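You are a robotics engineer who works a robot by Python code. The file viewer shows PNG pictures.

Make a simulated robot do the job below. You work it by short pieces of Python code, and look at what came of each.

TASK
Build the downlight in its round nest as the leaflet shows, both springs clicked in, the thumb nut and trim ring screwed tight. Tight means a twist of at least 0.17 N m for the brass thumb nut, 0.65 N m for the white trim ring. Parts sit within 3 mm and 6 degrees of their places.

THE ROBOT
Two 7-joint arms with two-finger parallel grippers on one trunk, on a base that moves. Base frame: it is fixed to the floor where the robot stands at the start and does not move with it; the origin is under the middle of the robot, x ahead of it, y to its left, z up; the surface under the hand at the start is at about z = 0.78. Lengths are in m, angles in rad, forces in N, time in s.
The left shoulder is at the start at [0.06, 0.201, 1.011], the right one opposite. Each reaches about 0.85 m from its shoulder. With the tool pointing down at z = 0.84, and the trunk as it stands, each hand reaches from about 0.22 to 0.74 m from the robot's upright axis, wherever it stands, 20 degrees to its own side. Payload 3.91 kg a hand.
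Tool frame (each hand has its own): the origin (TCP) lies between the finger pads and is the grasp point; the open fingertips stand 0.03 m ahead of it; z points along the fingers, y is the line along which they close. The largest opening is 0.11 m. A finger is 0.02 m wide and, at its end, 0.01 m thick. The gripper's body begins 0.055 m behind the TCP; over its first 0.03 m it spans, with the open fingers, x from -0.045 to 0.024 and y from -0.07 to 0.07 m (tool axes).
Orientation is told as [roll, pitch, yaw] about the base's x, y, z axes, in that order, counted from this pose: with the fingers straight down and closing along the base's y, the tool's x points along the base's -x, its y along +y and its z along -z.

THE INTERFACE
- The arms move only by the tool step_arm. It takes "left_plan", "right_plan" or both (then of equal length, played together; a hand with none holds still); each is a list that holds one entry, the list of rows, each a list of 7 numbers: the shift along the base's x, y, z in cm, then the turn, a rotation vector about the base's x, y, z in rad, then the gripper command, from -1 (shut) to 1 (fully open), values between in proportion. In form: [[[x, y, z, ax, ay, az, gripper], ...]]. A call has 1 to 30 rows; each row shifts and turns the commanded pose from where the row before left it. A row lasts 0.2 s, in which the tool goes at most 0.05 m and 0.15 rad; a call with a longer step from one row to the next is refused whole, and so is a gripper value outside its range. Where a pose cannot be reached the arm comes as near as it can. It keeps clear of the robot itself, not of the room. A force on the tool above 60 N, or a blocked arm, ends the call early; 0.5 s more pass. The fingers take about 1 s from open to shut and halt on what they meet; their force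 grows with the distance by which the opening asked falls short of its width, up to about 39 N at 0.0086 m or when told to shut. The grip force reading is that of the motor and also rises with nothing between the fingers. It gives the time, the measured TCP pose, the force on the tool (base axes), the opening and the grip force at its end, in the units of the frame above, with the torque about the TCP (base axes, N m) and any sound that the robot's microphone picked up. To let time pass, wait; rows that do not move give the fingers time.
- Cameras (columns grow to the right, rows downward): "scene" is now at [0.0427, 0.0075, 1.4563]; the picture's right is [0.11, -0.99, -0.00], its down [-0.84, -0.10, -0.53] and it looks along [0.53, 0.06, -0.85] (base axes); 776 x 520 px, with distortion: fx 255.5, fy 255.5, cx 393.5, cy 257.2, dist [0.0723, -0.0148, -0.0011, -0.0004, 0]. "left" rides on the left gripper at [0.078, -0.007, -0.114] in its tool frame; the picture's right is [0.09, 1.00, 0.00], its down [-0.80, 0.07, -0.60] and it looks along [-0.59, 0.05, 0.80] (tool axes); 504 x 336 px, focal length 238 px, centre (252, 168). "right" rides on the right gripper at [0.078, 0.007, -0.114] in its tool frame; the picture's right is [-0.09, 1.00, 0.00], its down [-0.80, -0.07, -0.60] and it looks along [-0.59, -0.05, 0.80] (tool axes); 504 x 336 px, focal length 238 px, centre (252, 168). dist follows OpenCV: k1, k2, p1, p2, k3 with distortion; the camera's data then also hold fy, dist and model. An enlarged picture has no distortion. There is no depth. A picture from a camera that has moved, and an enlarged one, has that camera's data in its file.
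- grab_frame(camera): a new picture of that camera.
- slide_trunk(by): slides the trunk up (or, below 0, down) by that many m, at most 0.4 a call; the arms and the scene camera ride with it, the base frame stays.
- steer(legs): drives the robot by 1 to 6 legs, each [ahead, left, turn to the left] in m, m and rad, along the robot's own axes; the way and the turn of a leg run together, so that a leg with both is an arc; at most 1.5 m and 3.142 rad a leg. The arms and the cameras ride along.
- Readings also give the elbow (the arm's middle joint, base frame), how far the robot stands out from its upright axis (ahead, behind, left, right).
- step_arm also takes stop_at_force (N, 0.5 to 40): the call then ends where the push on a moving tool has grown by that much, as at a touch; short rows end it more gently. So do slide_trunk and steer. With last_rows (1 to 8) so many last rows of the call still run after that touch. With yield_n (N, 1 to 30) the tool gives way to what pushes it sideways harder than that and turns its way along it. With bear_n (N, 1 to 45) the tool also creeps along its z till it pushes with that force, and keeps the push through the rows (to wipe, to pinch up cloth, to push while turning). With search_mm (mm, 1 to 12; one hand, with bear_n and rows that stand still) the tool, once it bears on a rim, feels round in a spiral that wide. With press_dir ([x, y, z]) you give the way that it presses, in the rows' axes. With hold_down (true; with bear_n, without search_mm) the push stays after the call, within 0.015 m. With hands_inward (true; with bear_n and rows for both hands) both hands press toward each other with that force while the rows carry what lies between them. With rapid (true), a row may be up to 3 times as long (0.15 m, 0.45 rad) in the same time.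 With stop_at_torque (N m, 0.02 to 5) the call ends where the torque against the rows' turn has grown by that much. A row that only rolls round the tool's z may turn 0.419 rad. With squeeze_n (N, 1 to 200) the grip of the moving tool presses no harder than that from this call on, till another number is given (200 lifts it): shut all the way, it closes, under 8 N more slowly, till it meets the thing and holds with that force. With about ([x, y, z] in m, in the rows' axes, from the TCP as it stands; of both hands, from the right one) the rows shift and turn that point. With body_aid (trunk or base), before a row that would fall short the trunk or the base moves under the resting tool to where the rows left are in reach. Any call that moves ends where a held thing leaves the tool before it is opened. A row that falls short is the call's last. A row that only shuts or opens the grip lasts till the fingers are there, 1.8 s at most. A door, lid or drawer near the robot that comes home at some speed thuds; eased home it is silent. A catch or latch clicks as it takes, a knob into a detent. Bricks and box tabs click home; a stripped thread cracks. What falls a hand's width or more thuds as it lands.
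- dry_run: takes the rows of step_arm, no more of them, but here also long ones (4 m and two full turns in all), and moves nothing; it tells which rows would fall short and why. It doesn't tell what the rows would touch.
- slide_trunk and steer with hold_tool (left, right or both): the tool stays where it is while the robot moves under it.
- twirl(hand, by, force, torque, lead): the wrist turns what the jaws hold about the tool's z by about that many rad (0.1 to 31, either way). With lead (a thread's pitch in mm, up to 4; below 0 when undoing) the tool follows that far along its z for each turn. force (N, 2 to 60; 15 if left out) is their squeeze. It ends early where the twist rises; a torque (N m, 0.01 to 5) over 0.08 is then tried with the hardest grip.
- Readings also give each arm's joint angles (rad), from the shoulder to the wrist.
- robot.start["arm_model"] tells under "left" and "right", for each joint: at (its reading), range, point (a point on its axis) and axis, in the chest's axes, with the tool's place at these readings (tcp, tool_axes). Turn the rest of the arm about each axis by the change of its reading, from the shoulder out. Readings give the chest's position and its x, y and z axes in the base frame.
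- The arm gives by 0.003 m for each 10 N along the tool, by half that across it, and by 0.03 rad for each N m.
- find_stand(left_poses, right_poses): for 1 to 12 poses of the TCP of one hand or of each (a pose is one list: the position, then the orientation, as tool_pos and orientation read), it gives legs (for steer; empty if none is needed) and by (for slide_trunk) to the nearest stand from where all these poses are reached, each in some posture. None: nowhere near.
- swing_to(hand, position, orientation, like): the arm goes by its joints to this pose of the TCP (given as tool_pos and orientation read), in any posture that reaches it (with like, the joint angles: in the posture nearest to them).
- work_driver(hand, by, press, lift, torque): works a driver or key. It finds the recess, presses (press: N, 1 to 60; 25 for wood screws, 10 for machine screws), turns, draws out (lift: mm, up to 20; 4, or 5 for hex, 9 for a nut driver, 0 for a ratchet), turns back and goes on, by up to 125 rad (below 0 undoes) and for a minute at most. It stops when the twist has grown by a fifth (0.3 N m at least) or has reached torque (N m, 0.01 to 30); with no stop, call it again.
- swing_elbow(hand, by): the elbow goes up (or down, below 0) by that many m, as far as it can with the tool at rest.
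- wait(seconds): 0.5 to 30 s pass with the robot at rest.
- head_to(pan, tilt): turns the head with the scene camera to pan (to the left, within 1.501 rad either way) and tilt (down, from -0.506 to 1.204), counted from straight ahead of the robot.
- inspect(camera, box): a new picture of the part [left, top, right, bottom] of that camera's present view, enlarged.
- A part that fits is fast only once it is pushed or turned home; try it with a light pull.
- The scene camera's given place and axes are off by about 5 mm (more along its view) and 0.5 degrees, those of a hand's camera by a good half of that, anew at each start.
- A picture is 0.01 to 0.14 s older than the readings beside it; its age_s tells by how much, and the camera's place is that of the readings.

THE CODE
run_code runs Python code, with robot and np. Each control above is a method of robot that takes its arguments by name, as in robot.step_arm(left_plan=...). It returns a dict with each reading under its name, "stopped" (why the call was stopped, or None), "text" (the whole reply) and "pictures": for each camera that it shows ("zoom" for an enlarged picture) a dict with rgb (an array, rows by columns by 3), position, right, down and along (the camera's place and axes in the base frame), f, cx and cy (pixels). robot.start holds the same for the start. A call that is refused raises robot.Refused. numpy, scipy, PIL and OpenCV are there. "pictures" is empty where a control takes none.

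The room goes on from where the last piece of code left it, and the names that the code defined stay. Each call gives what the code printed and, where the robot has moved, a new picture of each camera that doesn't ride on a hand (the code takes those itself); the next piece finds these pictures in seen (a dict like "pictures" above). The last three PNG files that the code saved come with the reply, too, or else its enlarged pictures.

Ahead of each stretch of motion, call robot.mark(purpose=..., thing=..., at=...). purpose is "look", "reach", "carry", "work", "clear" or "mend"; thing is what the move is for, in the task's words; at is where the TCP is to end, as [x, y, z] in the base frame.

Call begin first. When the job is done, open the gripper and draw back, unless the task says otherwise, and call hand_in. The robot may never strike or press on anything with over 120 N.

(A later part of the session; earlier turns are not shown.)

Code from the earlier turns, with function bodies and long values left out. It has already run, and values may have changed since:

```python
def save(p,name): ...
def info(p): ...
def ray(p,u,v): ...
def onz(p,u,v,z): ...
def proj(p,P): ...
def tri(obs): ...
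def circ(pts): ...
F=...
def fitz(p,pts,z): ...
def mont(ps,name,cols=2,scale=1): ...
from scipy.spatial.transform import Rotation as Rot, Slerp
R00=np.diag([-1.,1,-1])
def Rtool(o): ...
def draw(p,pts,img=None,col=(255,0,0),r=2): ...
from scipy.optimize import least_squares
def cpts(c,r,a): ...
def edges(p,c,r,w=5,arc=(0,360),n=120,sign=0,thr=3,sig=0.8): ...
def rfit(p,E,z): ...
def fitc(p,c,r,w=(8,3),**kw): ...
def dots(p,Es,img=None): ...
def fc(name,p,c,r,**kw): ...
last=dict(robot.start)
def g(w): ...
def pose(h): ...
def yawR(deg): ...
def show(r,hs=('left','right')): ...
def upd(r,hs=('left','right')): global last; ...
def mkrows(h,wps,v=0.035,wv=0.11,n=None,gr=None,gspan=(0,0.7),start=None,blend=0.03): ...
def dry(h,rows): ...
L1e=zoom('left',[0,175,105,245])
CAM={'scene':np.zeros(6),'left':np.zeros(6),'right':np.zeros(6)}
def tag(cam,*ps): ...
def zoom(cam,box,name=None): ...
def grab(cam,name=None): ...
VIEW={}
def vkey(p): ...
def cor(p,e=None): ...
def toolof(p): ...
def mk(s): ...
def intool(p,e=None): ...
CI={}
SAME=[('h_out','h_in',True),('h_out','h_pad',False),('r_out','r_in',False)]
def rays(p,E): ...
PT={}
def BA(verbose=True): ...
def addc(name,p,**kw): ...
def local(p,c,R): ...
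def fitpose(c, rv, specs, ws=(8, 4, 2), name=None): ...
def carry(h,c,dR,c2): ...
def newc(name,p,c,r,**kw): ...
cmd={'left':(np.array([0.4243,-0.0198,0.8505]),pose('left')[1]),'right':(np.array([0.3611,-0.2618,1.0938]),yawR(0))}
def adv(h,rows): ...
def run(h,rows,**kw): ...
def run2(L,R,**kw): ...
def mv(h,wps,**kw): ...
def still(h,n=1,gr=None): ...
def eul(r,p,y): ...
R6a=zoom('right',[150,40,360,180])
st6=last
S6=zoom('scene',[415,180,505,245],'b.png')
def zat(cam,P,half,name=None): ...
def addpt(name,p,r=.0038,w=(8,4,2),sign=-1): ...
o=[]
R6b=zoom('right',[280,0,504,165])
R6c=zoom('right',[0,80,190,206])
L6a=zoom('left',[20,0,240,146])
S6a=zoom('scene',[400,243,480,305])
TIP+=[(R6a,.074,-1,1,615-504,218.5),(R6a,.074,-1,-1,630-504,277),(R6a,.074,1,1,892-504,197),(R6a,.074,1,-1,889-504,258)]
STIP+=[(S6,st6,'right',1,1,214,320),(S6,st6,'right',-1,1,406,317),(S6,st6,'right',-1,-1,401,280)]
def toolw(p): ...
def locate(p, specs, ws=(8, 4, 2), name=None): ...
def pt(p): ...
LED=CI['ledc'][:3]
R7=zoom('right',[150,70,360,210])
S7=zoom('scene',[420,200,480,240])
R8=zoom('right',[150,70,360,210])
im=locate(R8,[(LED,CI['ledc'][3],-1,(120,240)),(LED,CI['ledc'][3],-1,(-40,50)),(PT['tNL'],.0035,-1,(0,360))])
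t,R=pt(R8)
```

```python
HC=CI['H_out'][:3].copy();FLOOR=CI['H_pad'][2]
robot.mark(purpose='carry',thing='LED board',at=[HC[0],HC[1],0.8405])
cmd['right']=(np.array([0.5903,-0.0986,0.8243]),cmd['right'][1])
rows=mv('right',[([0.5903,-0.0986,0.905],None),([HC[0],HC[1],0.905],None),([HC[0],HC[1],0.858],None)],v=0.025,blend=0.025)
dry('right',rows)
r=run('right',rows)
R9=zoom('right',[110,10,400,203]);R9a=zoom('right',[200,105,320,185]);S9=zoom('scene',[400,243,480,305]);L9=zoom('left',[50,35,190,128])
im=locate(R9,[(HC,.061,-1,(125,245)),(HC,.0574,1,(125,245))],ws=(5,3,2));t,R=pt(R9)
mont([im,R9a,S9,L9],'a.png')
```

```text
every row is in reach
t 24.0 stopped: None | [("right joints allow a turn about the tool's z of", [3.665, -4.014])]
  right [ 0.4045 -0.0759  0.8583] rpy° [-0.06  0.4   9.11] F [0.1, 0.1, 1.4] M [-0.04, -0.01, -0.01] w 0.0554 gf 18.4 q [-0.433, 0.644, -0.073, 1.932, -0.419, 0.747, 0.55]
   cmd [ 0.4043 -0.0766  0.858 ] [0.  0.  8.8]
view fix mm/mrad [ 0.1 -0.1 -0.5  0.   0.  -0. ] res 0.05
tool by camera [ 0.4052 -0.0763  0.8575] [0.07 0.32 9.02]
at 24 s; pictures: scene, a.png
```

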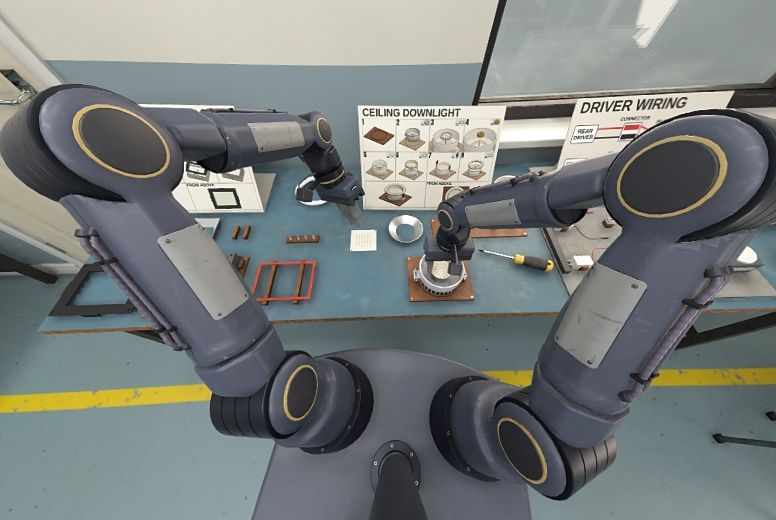

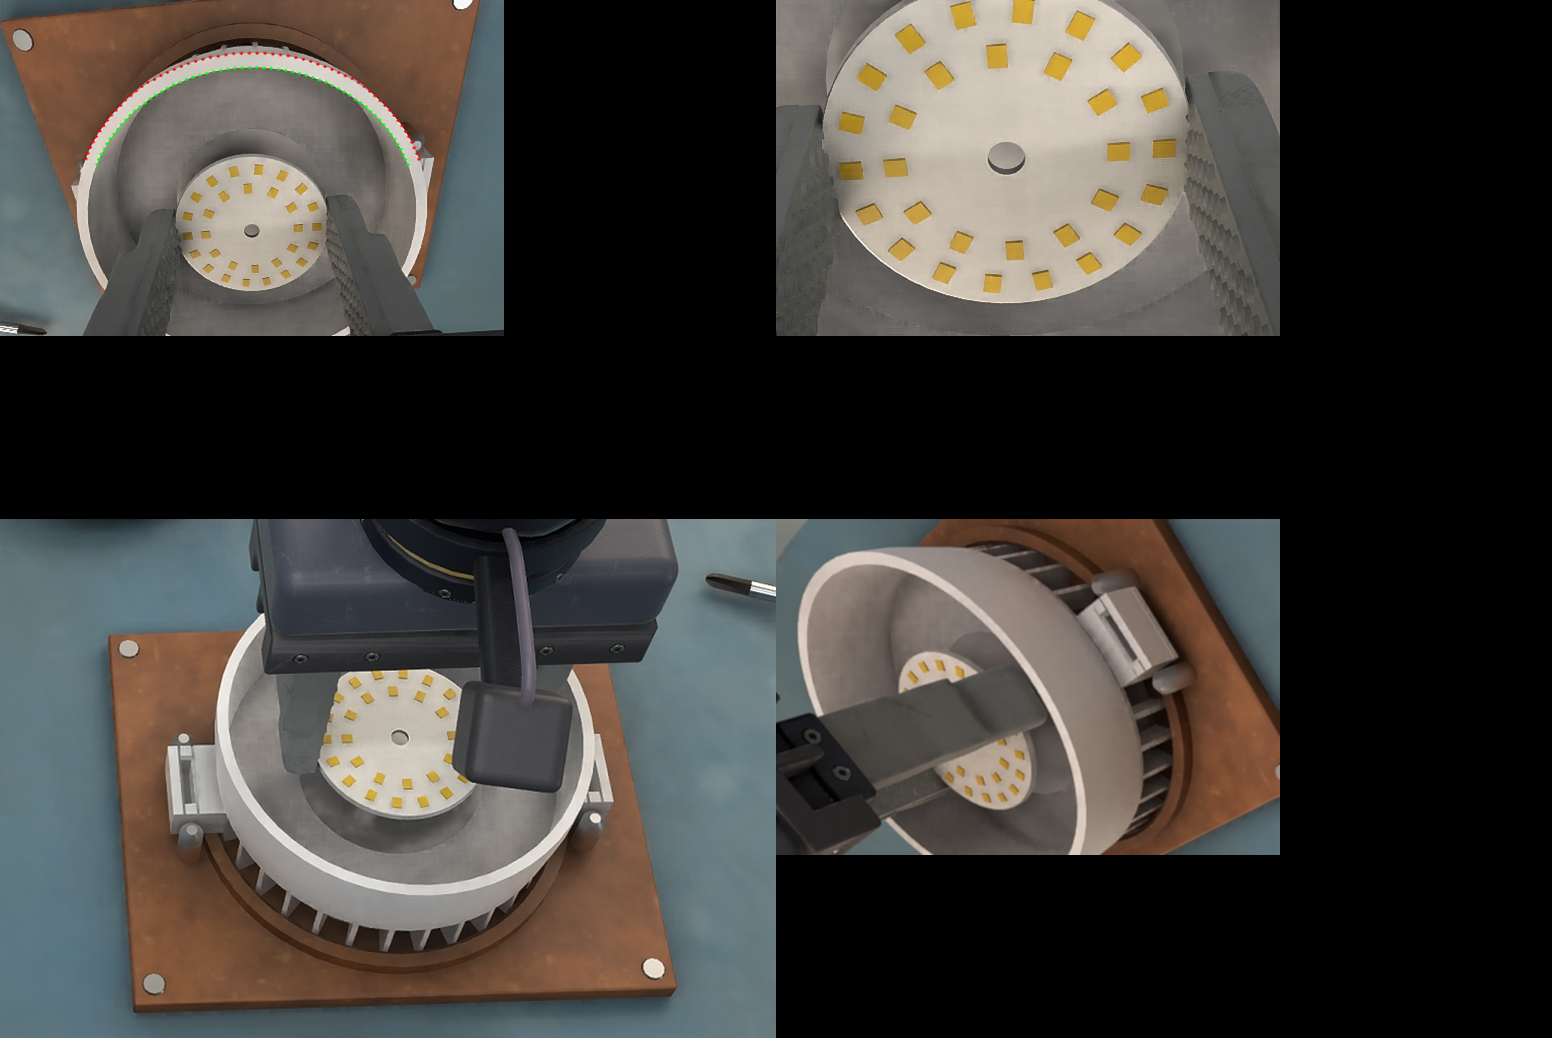

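```python
locate(S9,[(HC,.061,-1,(80,280)),(PT['nNL'],.0035,-1,(0,360)),(PT['nNR'],.0035,-1,(0,360)),(PT['nFL'],.0035,-1,(0,360))],ws=(4,2))
locate(L9,[(HC,.061,-1,(-60,250))],ws=(4,2))
c,Rl=fitpose([0.405,-0.0763,0.832],[0,0],[(R9,.029,0,-1,(130,240)),(R9,.029,0,-1,(-40,55)),(S9,.029,0,-1,(130,240)),(L9,.029,0,-1,(-20,60)),(L9,.029,0,-1,(160,230))],ws=(4,2))
print(c-HC, tri([(cor(R9a),1006.5-776,158.5),(cor(S9),400.5,737-519)]))
```

```text
view fix mm/mrad [-0.   0.6  0.2  0.8  0.4 -0.6] res 0.07
view fix mm/mrad [-1.1 -0.5  0.3  0.2  0.3  0.4] res 0.05
centre [ 0.4047 -0.0766  0.8328] tilt° [0.6  0.59] med res mm 0.11
[ 0.0004  0.     -0.0097] (array([ 0.4033, -0.0764,  0.8355]), [0.08, 0.08])
at 24 s; pictures: none, as the robot has not moved
```

```python
r=run('right',[[-0.02,0,-0.3,0,0,0,-1]]+[[0,0,-0.2,0,0,0,-1]]*9,stop_at_force=4)
R10=zoom('right',[110,10,400,203]);R10a=zoom('right',[200,105,320,185])
im=locate(R10,[(HC,.061,-1,(125,245)),(HC,.0574,1,(125,245))],ws=(5,3,2));t,R=pt(R10)
mont([im,R10a],'a.png')
```

```text
t 26.5 stopped: stopped in row 10 (right hand): the force on the tool changed by as much as was asked; the commanded pose now lies on the row's line, as far along as the tool got | [("right joints allow a turn about the tool's z of", [3.665, -4.189]), ('stopped in row 10 (right hand)', "the force on the tool changed by as much as was asked; the commanded pose now lies on the row's line, as far along as the tool got")]
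  right [ 0.4046 -0.077   0.8416] rpy° [-0.06  0.4   9.11] F [0.0, -0.2, 0.2] M [0.0, 0.01, 0.01] w 0.0554 gf 18.3 q [-0.429, 0.681, -0.086, 1.943, -0.431, 0.698, 0.559]
   cmd [ 0.4046 -0.077   0.8416] [-0.06  0.4   9.11]
view fix mm/mrad [-0.1 -0.3 -0.1  0.  -0.   0. ] res 0.03
tool by camera [ 0.4041 -0.0766  0.8413] [-0.01  0.36  8.95]
at 26 s; pictures: scene, a.png
```

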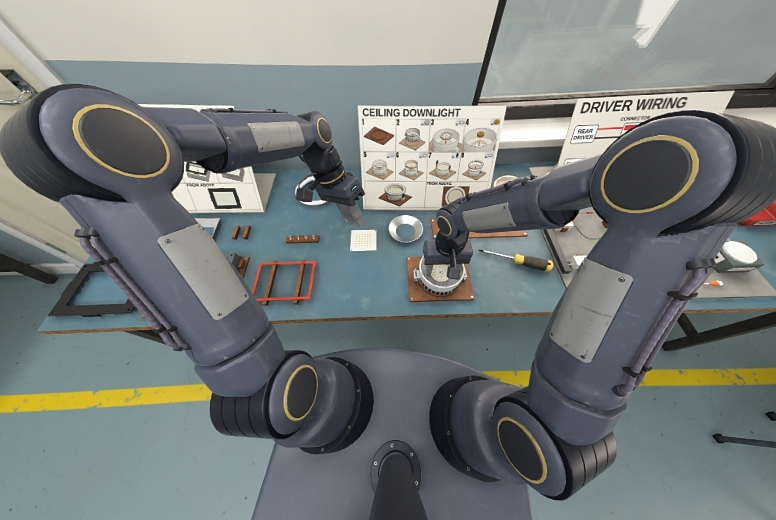

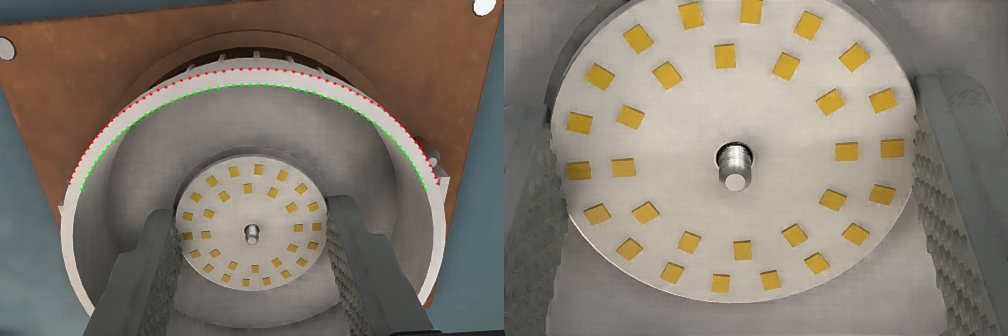

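```python
cmd['right']=(np.array([0.4040,-0.0767,0.8413]),yawR(8.8))
robot.mark(purpose='clear',thing='LED board',at=[0.404,-0.0767,0.905])
r=run('right',still('right',1,g(0.066)))
R11=zoom('right',[200,105,320,185])
NUT=PT['nut'].copy()
robot.mark(purpose='reach',thing='brass thumb nut',at=[NUT[0],NUT[1],0.8175])
rows=mv('right',[([0.404,-0.0767,0.91],None),([NUT[0],NUT[1],0.895],None),([NUT[0],NUT[1],0.842],None)],v=0.03,blend=0.025,gr=g(0.044),gspan=(0.3,0.7))
r=run('right',rows)
R12=zoom('right',[60,20,480,300]);R12a=zoom('right',[200,90,320,170]);R12b=zoom('right',[0,70,190,196]);S12=zoom('scene',[400,243,480,305]);S12a=zoom('scene',[425,195,530,245])
mont([R12,R12a,R12b],'a.png');mont([S12,S12a],'b.png')
```

```text
t 27.2 stopped: None | [('left_mean force', [0.24, -0.12, 0.14]), ('right_mean force', [0.1, -0.24, 0.73]), ("right joints allow a turn about the tool's z of", [3.665, -4.189])]
  right [ 0.4053 -0.0757  0.8426] rpy° [-0.06  0.4   9.11] F [0.2, 0.1, 1.9] M [0.0, -0.01, 0.0] w 0.0669 gf 0.0 q [-0.428, 0.684, -0.084, 1.939, -0.431, 0.7, 0.557]
   cmd [ 0.404  -0.0767  0.8413] [0.  0.  8.8]
t 30.5 stopped: None | [("right joints allow a turn about the tool's z of", [3.491, -3.316])]
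  right [ 0.6069 -0.1743  0.8433] rpy° [0.29 0.34 9.22] F [-0.8, -0.2, 0.5] M [0.0, 0.0, 0.02] w 0.0444 gf 0.0 q [-0.101, 0.974, -0.061, 1.145, -0.335, 1.077, 0.073]
   cmd [ 0.6044 -0.1749  0.842 ] [0.  0.  8.8]
at 30 s; pictures: scene, a.png, b.png
```

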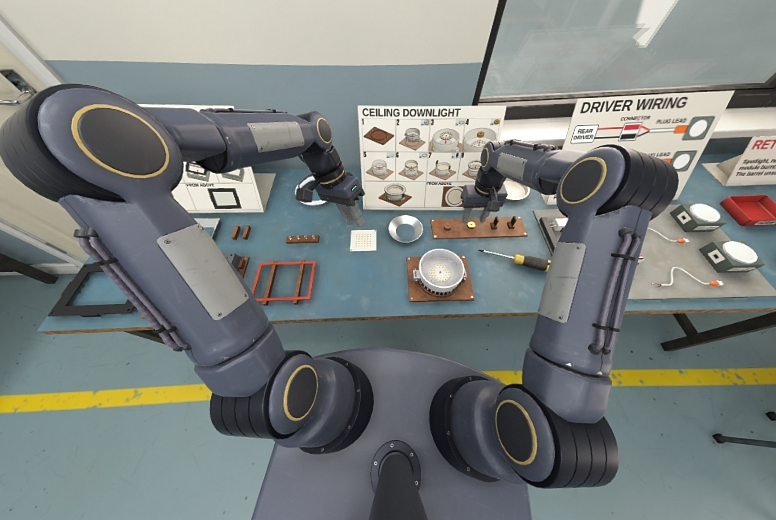

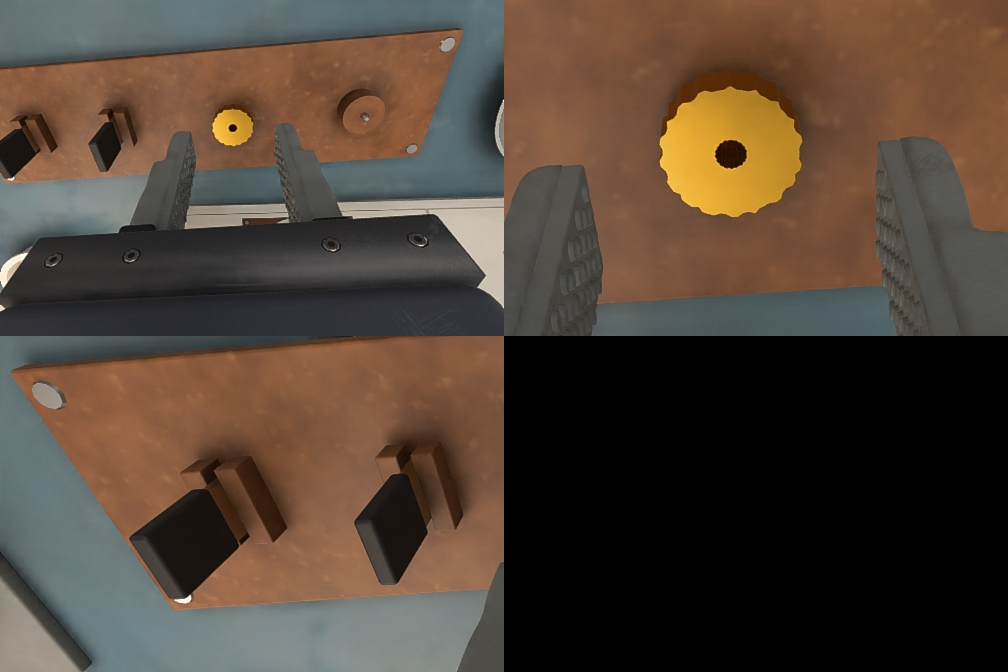

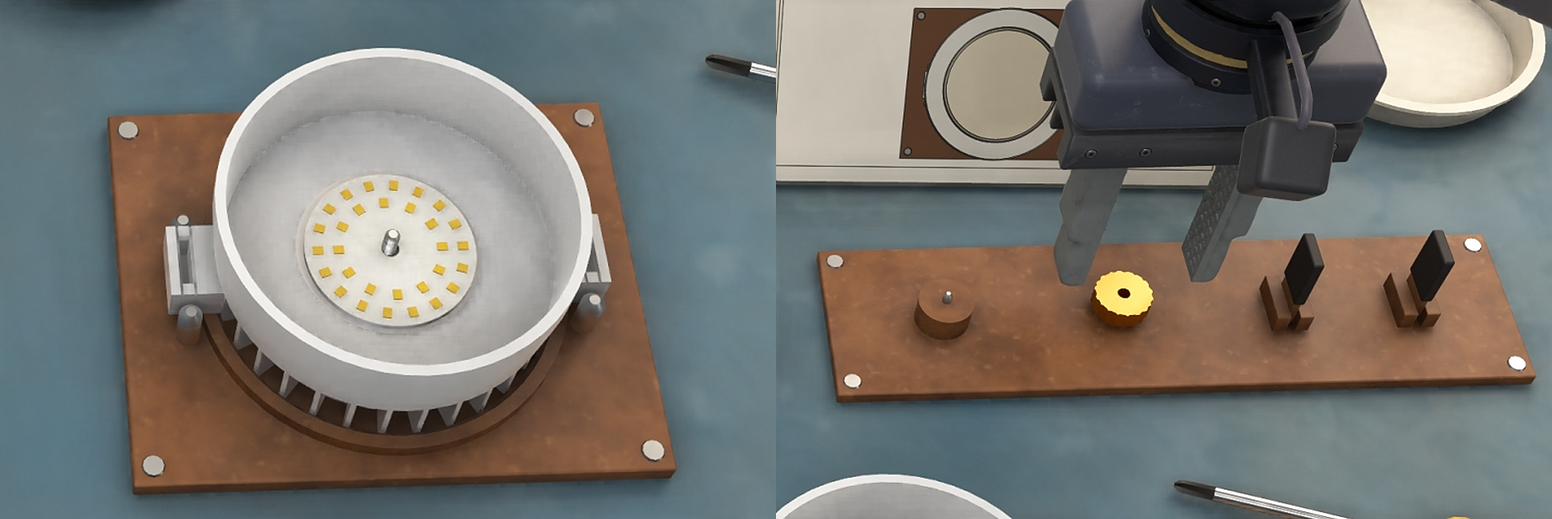

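```python
for k in('tNL','tFL'): addpt(k,R12,r=.0035,w=(4,2))
addpt('tNR',R12b,r=.0035,w=(8,4,2))
for k in('tNL','tFL','tNR','tFR'): addpt(k,S12a,r=.0035,w=(4,2))
F['nut']+=[(R12a,731-504,154),(S12a,1124-776,293)]
TIP+=[(R12a,.0444,-1,1,584-504,166),(R12a,.0444,1,1,879-504,142)]
BA(False);NUT=PT['nut'].copy();print(NUT,PT['tNL'],CI['H_out'],CI['H_pad'])
HC=CI['H_out'][:3].copy();FLOOR=CI['H_pad'][2]
t,R=pt(R12a)
print('nut',fitc(cor(R12a),NUT,.013,sign=-1)[:2], fitc(cor(R12a),NUT,.003,sign=1)[:2])
for z in (.783,.784,.785): print(z,np.linalg.norm(onz(cor(R12a),736-504,70,z)[:2]-NUT[:2]))
locate(S12,[(PT[k],.0035,-1,(0,360)) for k in('nNL','nNR','nFL','nFR')],ws=(4,2))
print('housing',fitc(cor(S12),HC,.061,sign=-1,w=(4,2))[:2])
for z in (.8125,.8135): print('led',fitc(cor(S12),[HC[0],HC[1],z],.029,sign=-1,w=(4,2))[:2])
```

```text
tNL [ 0.888 -1.08   0.   ] 0.0035 38
tFL [ 0.8143 -1.1298  0.    ] 0.0033 38
tNR [ 1.2983 -2.4514  0.    ] 0.0035 40
tNL [0.222  0.2286 0.    ] 0.0035 40
tFL [-0.0232  0.3204  0.    ] 0.0034 40
tNR [ 0.2342 -0.0616  0.    ] 0.0035 40
tFR [-0.2818  0.4506  0.    ] 0.0035 40
scene [-2.8  0.2  7.4 -3.8 -4.1 -3.8] +- [1.3 1.1 1.  1.6 1.7 1.4]
left [ 0.5 -0.1 -1.4  1.  -0.5  2. ] +- [0.3 0.4 0.8 1.6 1.5 1.3]
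right [-1.8 -3.9  1.6 -2.7 -0.5 -0.8] +- [0.3 0.4 0.8 1.9 1.6 1.3]
tip [0.0095 0.0299 0.0007]
  big ('stip', 629, 160) 2.6
  big tp 2.4
[ 0.6047 -0.1751  0.7956] [ 0.5514 -0.0613  0.7851] [ 0.4045 -0.0767  0.8424  0.061 ] [ 0.4045 -0.0767  0.8103  0.031 ]
tool by camera [ 0.6058 -0.1748  0.8427] [0.35 0.38 9.15]
nut (array([ 0.6049, -0.1753,  0.7956]), np.float64(0.01218648808474231)) (array([ 0.6047, -0.1752,  0.7956]), np.float64(0.002710179886262992))
0.783 0.010222199789079879
0.784 0.01061798931266193
0.785 0.011014073237440575
view fix mm/mrad [ 0.3 -0.1  0.4 -0.1 -0.1 -0.2] res 0.08
housing (array([ 0.4052, -0.0762,  0.8424]), np.float64(0.06098775730417888))
led (array([ 0.405 , -0.0767,  0.8125]), np.float64(0.028897226670462715))
led (array([ 0.4044, -0.0766,  0.8135]), np.float64(0.02885024320319381))
at 30 s; pictures: none, as the robot has not moved
```

```python
HC=np.array([0.4051,-0.0763,0.8424])
d=np.array([NUT[0],NUT[1],0.8176])-t+np.array([0.0002,0.0002,0])
r=run('right',mv('right',[(cmd['right'][0]+d,eul(-0.2,-0.3,8.8))],v=0.012))
R13a=zoom('right',[200,105,320,185])
r=run('right',still('right',1,-1),squeeze_n=25)
R13=zoom('right',[60,20,480,300]);R13b=zoom('right',[200,105,320,185])
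mont([R13a,R13b],'a.png')
```

```text
t 31.9 stopped: None | [("right joints allow a turn about the tool's z of", [3.491, -3.316])]
  right [ 0.6038 -0.1729  0.8185] rpy° [ 0.23 -0.11  9.22] F [-0.2, -0.1, -0.6] M [0.0, -0.01, 0.01] w 0.0444 gf 0.0 q [-0.091, 1.007, -0.068, 1.168, -0.34, 1.011, 0.08]
   cmd [ 0.6035 -0.1749  0.8169] [-0.2 -0.3  8.8]
t 33.4 stopped: None | [('left_mean force', [-0.01, -0.08, -0.1]), ('right_mean force', [0.25, 0.14, 0.15]), ("right joints allow a turn about the tool's z of", [3.491, -3.316])]
  right [ 0.604  -0.1738  0.8172] rpy° [ 0.11 -0.23  9.11] F [0.4, -0.5, 0.6] M [-0.03, 0.0, 0.03] w 0.0242 gf 22.5 q [-0.093, 1.005, -0.07, 1.171, -0.342, 1.009, 0.082]
   cmd [ 0.6035 -0.1749  0.8169] [-0.2 -0.3  8.8]
at 33 s; pictures: scene, a.png
```

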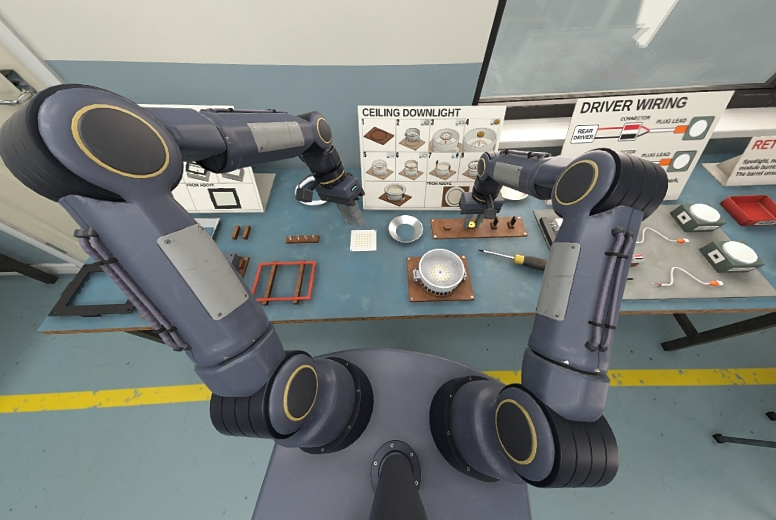

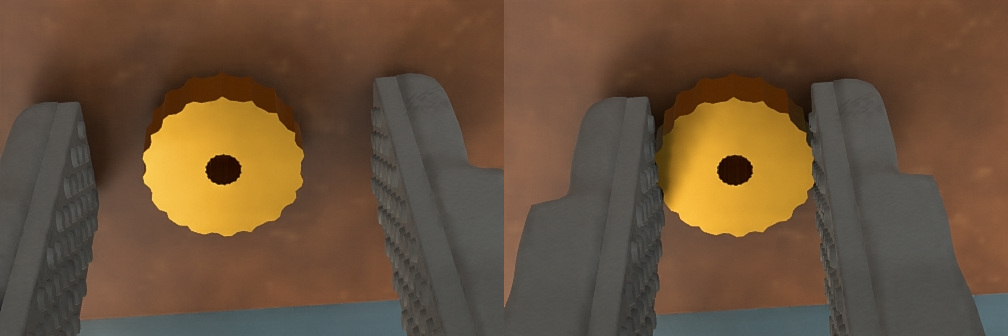

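```python
locate(R13,[(PT[k],.0035,-1,(0,360)) for k in('tNL','tFL')],ws=(4,2));t,R=pt(R13)
print('nut in tool',onz(intool(R13b),231,170,t[2]-NUT[2]))
robot.mark(purpose='carry',thing='brass thumb nut',at=[HC[0],HC[1],0.854])
p0=cmd['right'][0]
rows=mv('right',[([p0[0],p0[1],0.91],None),([HC[0]-0.0003,HC[1]-0.0002,0.91],None),([HC[0]-0.0003,HC[1]-0.0002,0.8595],None)],v=0.025,blend=0.025)
r=run('right',rows)
def lookH(name='a.png'):
    global Ra,Rb,Sa
    Ra=zoom('right',[110,10,400,203]);Rb=zoom('right',[200,105,320,185]);Sa=zoom('scene',[400,243,480,305])
    y=np.degrees(last['right_orientation'][2])
    im=locate(Ra,[(HC,.061,-1,(y+110,y+245)),(HC,.0574,1,(y+115,y+240))],ws=(5,3,2));t,R=pt(Ra)
    print('tip - housing axis',t+R.apply([0,0,-.03])-[HC[0],HC[1],0])
    mont([im,Rb,Sa],name);return t,R
t,R=lookH()
```

```text
view fix mm/mrad [-0.1 -0.1 -0.2 -0.2  0.2 -0.2] res 0.05
tool by camera [ 0.6042 -0.1751  0.8185] [ 0.24 -0.2   9.17]
nut in tool [-0.0006  0.      0.0228]
t 37.2 stopped: None | [("right joints allow a turn about the tool's z of", [3.665, -4.014])]
  right [ 0.4045 -0.0748  0.8615] rpy° [ 0.11 -0.11  9.11] F [-0.1, 0.6, 0.0] M [-0.01, 0.02, -0.04] w 0.0242 gf 22.4 q [-0.452, 0.637, -0.091, 1.934, -0.405, 0.742, 0.538]
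   cmd [ 0.4048 -0.0765  0.8595] [-0.2 -0.3  8.8]
view fix mm/mrad [-0.3  0.7  0.6 -0.2 -0.1 -0. ] res 0.05
tool by camera [ 0.4061 -0.0758  0.8606] [ 0.12 -0.12  9.1 ]
tip - housing axis [0.0011 0.0006 0.8306]
at 37 s; pictures: scene, a.png
```

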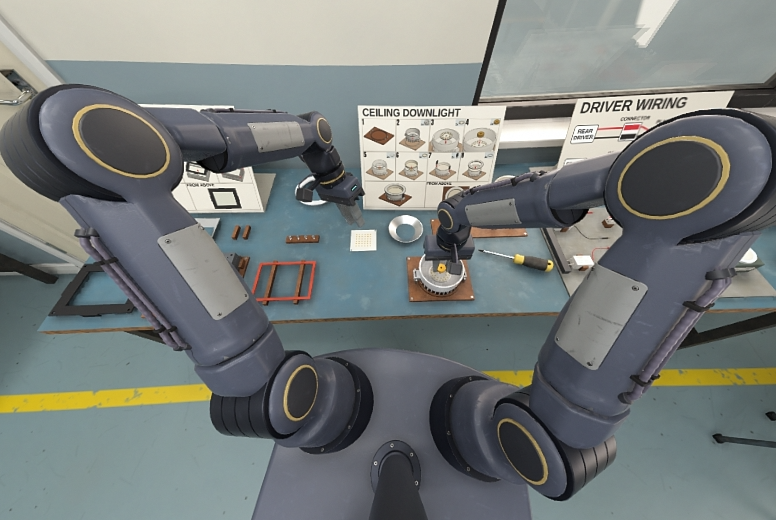

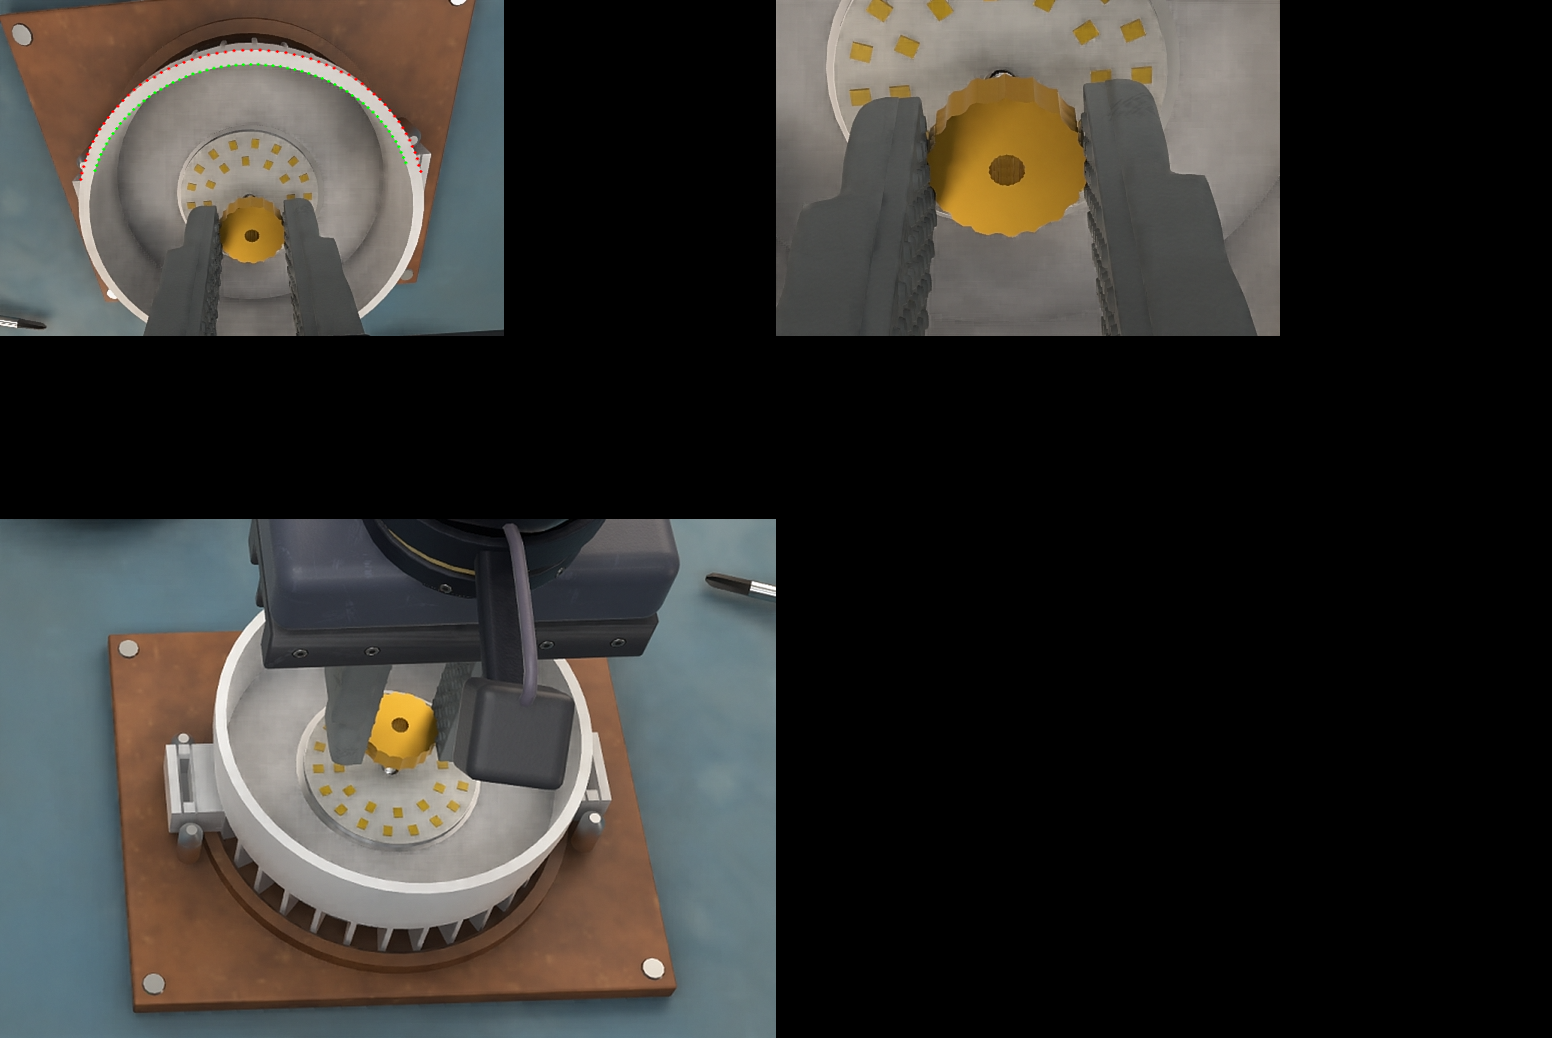

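```python
r=run('right',[[-0.11,-0.05,-0.2,0,0,0,-1]]+[[0,0,-0.15,0,0,0,-1]]*10,stop_at_force=3)
t,R=lookH()
```

```text
t 39.5 stopped: stopped in row 9 (right hand): the force on the tool changed by as much as was asked; the commanded pose now lies on the row's line, as far along as the tool got | [("right joints allow a turn about the tool's z of", [3.665, -4.014]), ('stopped in row 9 (right hand)', "the force on the tool changed by as much as was asked; the commanded pose now lies on the row's line, as far along as the tool got")]
  right [ 0.4048 -0.0771  0.8502] rpy° [ 0.11 -0.11  9.11] F [-0.1, 0.0, -1.4] M [-0.01, -0.02, -0.01] w 0.0241 gf 22.6 q [-0.449, 0.66, -0.099, 1.946, -0.414, 0.705, 0.545]
   cmd [ 0.4048 -0.0771  0.8502] [ 0.11 -0.11  9.11]
view fix mm/mrad [-0.5  0.5  0.2 -0.1 -0.1  0. ] res 0.04
tool by camera [ 0.4049 -0.0763  0.8491] [ 0.14 -0.14  9.19]
tip - housing axis [-0.0001  0.0001  0.8191]
at 40 s; pictures: scene, a.png
```

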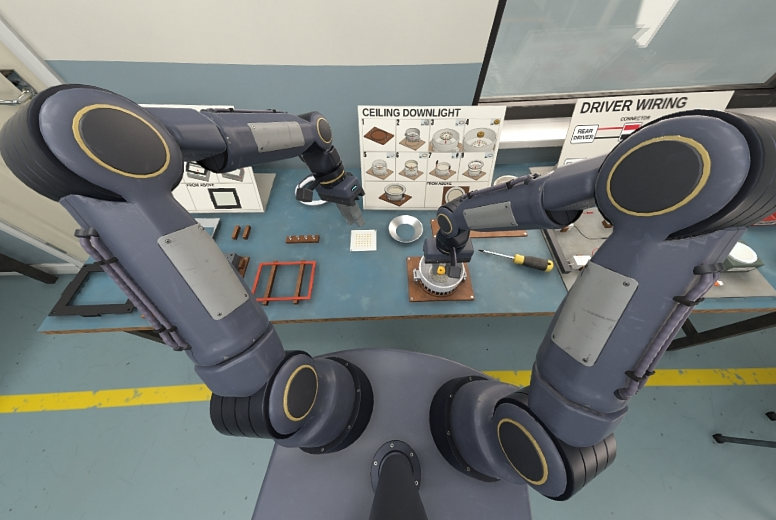

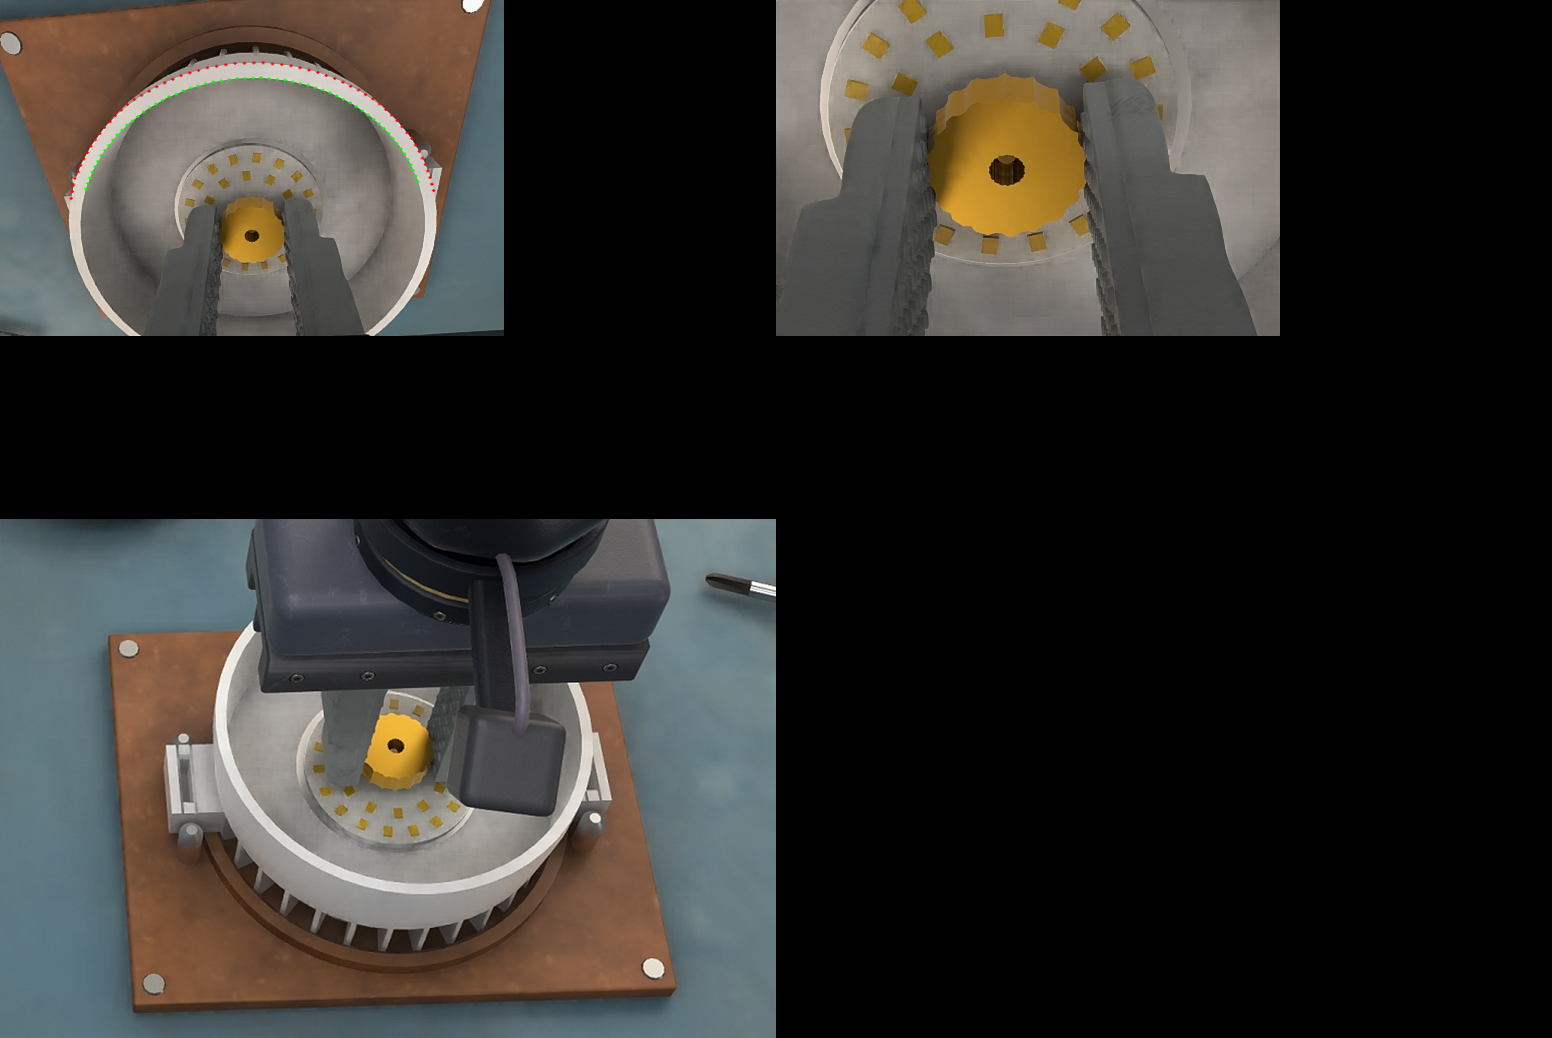

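```python
robot.mark(purpose='work',thing='brass thumb nut',at=[HC[0],HC[1],0.846])
r=robot.twirl(hand='right',by=12.6,force=15,torque=0.25,lead=1.0);upd(r,('right',));print(r['text'])
t,R=lookH()
```

```text
t 66.8 stopped: None | [('left_mean force', [0.04, 0.22, -0.06]), ('right_mean force', [-0.05, 0.55, -0.9]), ('fingers rolled', 12.601), ('strokes', 5)]
  right [ 0.4043 -0.0784  0.849 ] rpy° [  -0.23    0.46 -173.72] F [-0.5, 0.1, 1.0] M [-0.02, -0.02, 0.02] w 0.0378 gf 0.0 q [-1.091, 0.951, -0.991, 1.951, 0.628, 0.766, 2.845]
t: 66.8
left_tool_pos: [0.4676, 0.1689, 0.9521]
left_orientation: [-0.351, -0.005, -0.438]
left_ft_force: [-0.2, 0.9, 0.6]
left_mean force: [0.04, 0.22, -0.06]
left_moment: [-0.01, 0.01, -0.01]
left_gripper_width: 0.0246
left_grasp_force: 0.1
left_joint angles: [0.054, 0.517, 0.126, 1.585, -0.087, 1.19, -0.316]
left_elbow: [0.227, 0.3144, 1.281]
right_tool_pos: [0.4043, -0.0784, 0.849]
right_orientation: [-0.004, 0.008, -3.032]
right_ft_force: [-0.5, 0.1, 1.0]
right_mean force: [-0.05, 0.55, -0.9]
right_moment: [-0.02, -0.02, 0.02]
right_gripper_width: 0.0378
right_grasp_force: 0.0
right_joint angles: [-1.091, 0.951, -0.991, 1.951, 0.628, 0.766, 2.845]
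right_elbow: [0.1869, -0.0389, 1.2782]
trunk travel left (down, up): [-0.455, 0.135]
robot x, y, heading: [-0.0009, -0.0012, -0.001]
stands out: [0.543, 0.287, 0.38, 0.295]
chest position: [0.0012, -0.0003, 1.0099]
chest axes: [[1.0, 0.0, -0.0019], [0.0, 1.0, -0.0007], [0.0019, 0.0007, 1.0]]
head pan, tilt: [0.115, 1.009]
fingers rolled: 12.601
strokes: 5
view fix mm/mrad [-1.6 -0.7 -0.7  0.1 -0.3 -0. ] res 0.03
tool by camera [ 0.4051 -0.0771  0.848 ] [  -0.08    0.37 -173.82]
tip - housing axis [ 0.0002 -0.0007  0.818 ]
at 67 s; pictures: scene, a.png
```

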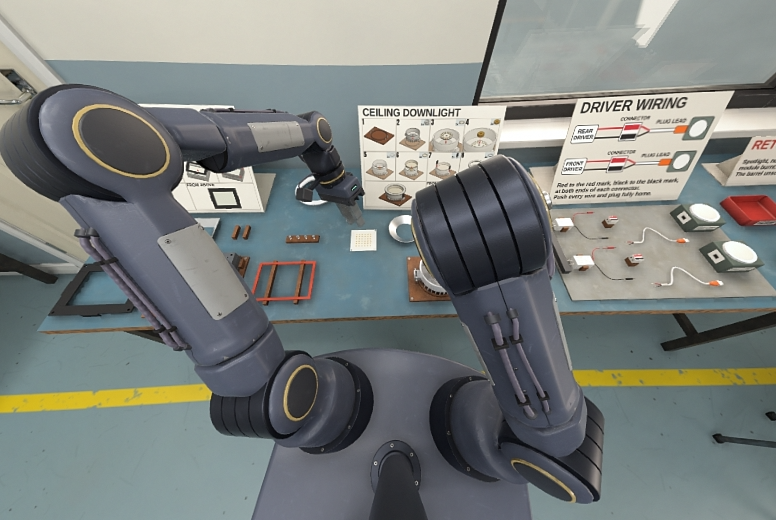

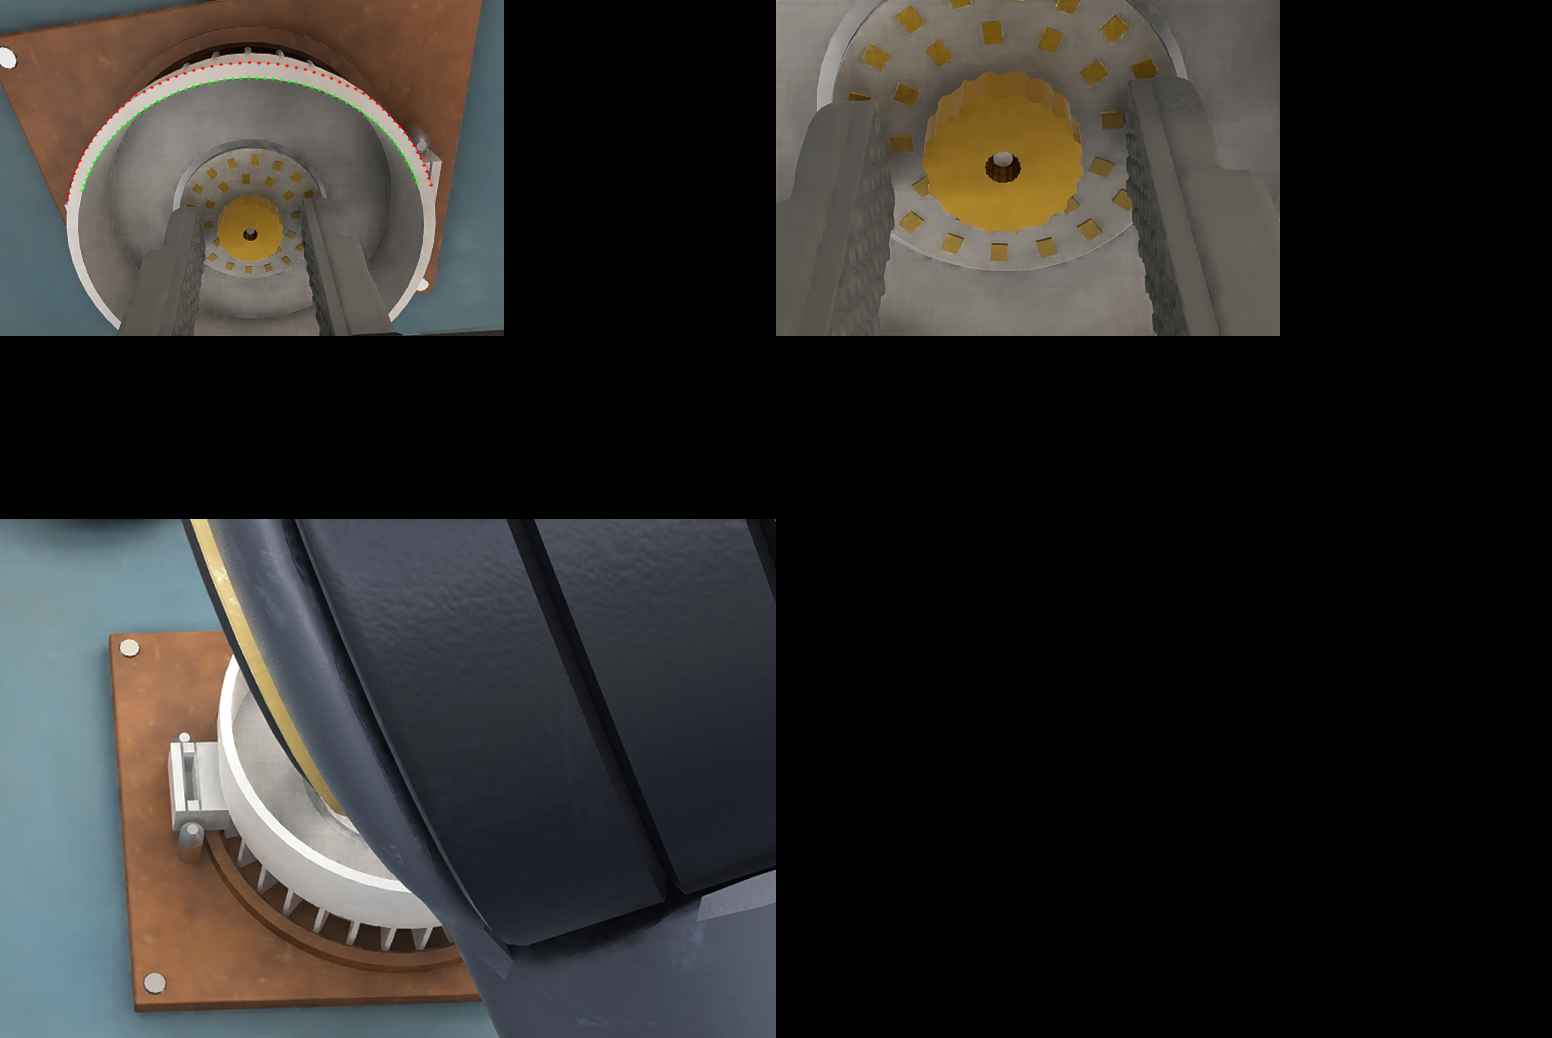

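```python
Rb_prev=Rb
r=robot.twirl(hand='right',by=19,force=15,torque=0.25,lead=0.9);upd(r,('right',))
print([l for l in r['text'].split('\n') if not l.startswith(('left','right','chest'))])
t,R=lookH()
```

```text
t 116.7 stopped: the twist at the wrist rose to the torque asked for | [('left_mean force', [0.03, 0.13, -0.18]), ('right_mean force', [-0.35, 0.83, -1.07]), ('fingers rolled', 13.579), ('strokes', 8)]
  right [ 0.405  -0.0774  0.8504] rpy° [0.17 0.17 5.1 ] F [0.8, 0.0, -0.3] M [0.03, 0.0, 0.03] w 0.0373 gf 0.1 q [-0.581, 0.674, -0.274, 1.943, -0.244, 0.684, 0.466]
['t: 116.7', 'trunk travel left (down, up): [-0.454, 0.136]', 'robot x, y, heading: [-0.0009, -0.0012, -0.001]', 'stands out: [0.543, 0.287, 0.38, 0.297]', 'head pan, tilt: [0.115, 1.009]', 'fingers rolled: 13.579', 'strokes: 8', 'stopped: the twist at the wrist rose to the torque asked for']
view fix mm/mrad [ 2.   0.7 -0.2 -0.1  0.4  0. ] res 0.02
tool by camera [ 0.4049 -0.0772  0.8499] [0.19 0.16 5.07]
tip - housing axis [-0.0003 -0.0008  0.8199]
at 117 s; pictures: scene, a.png
```

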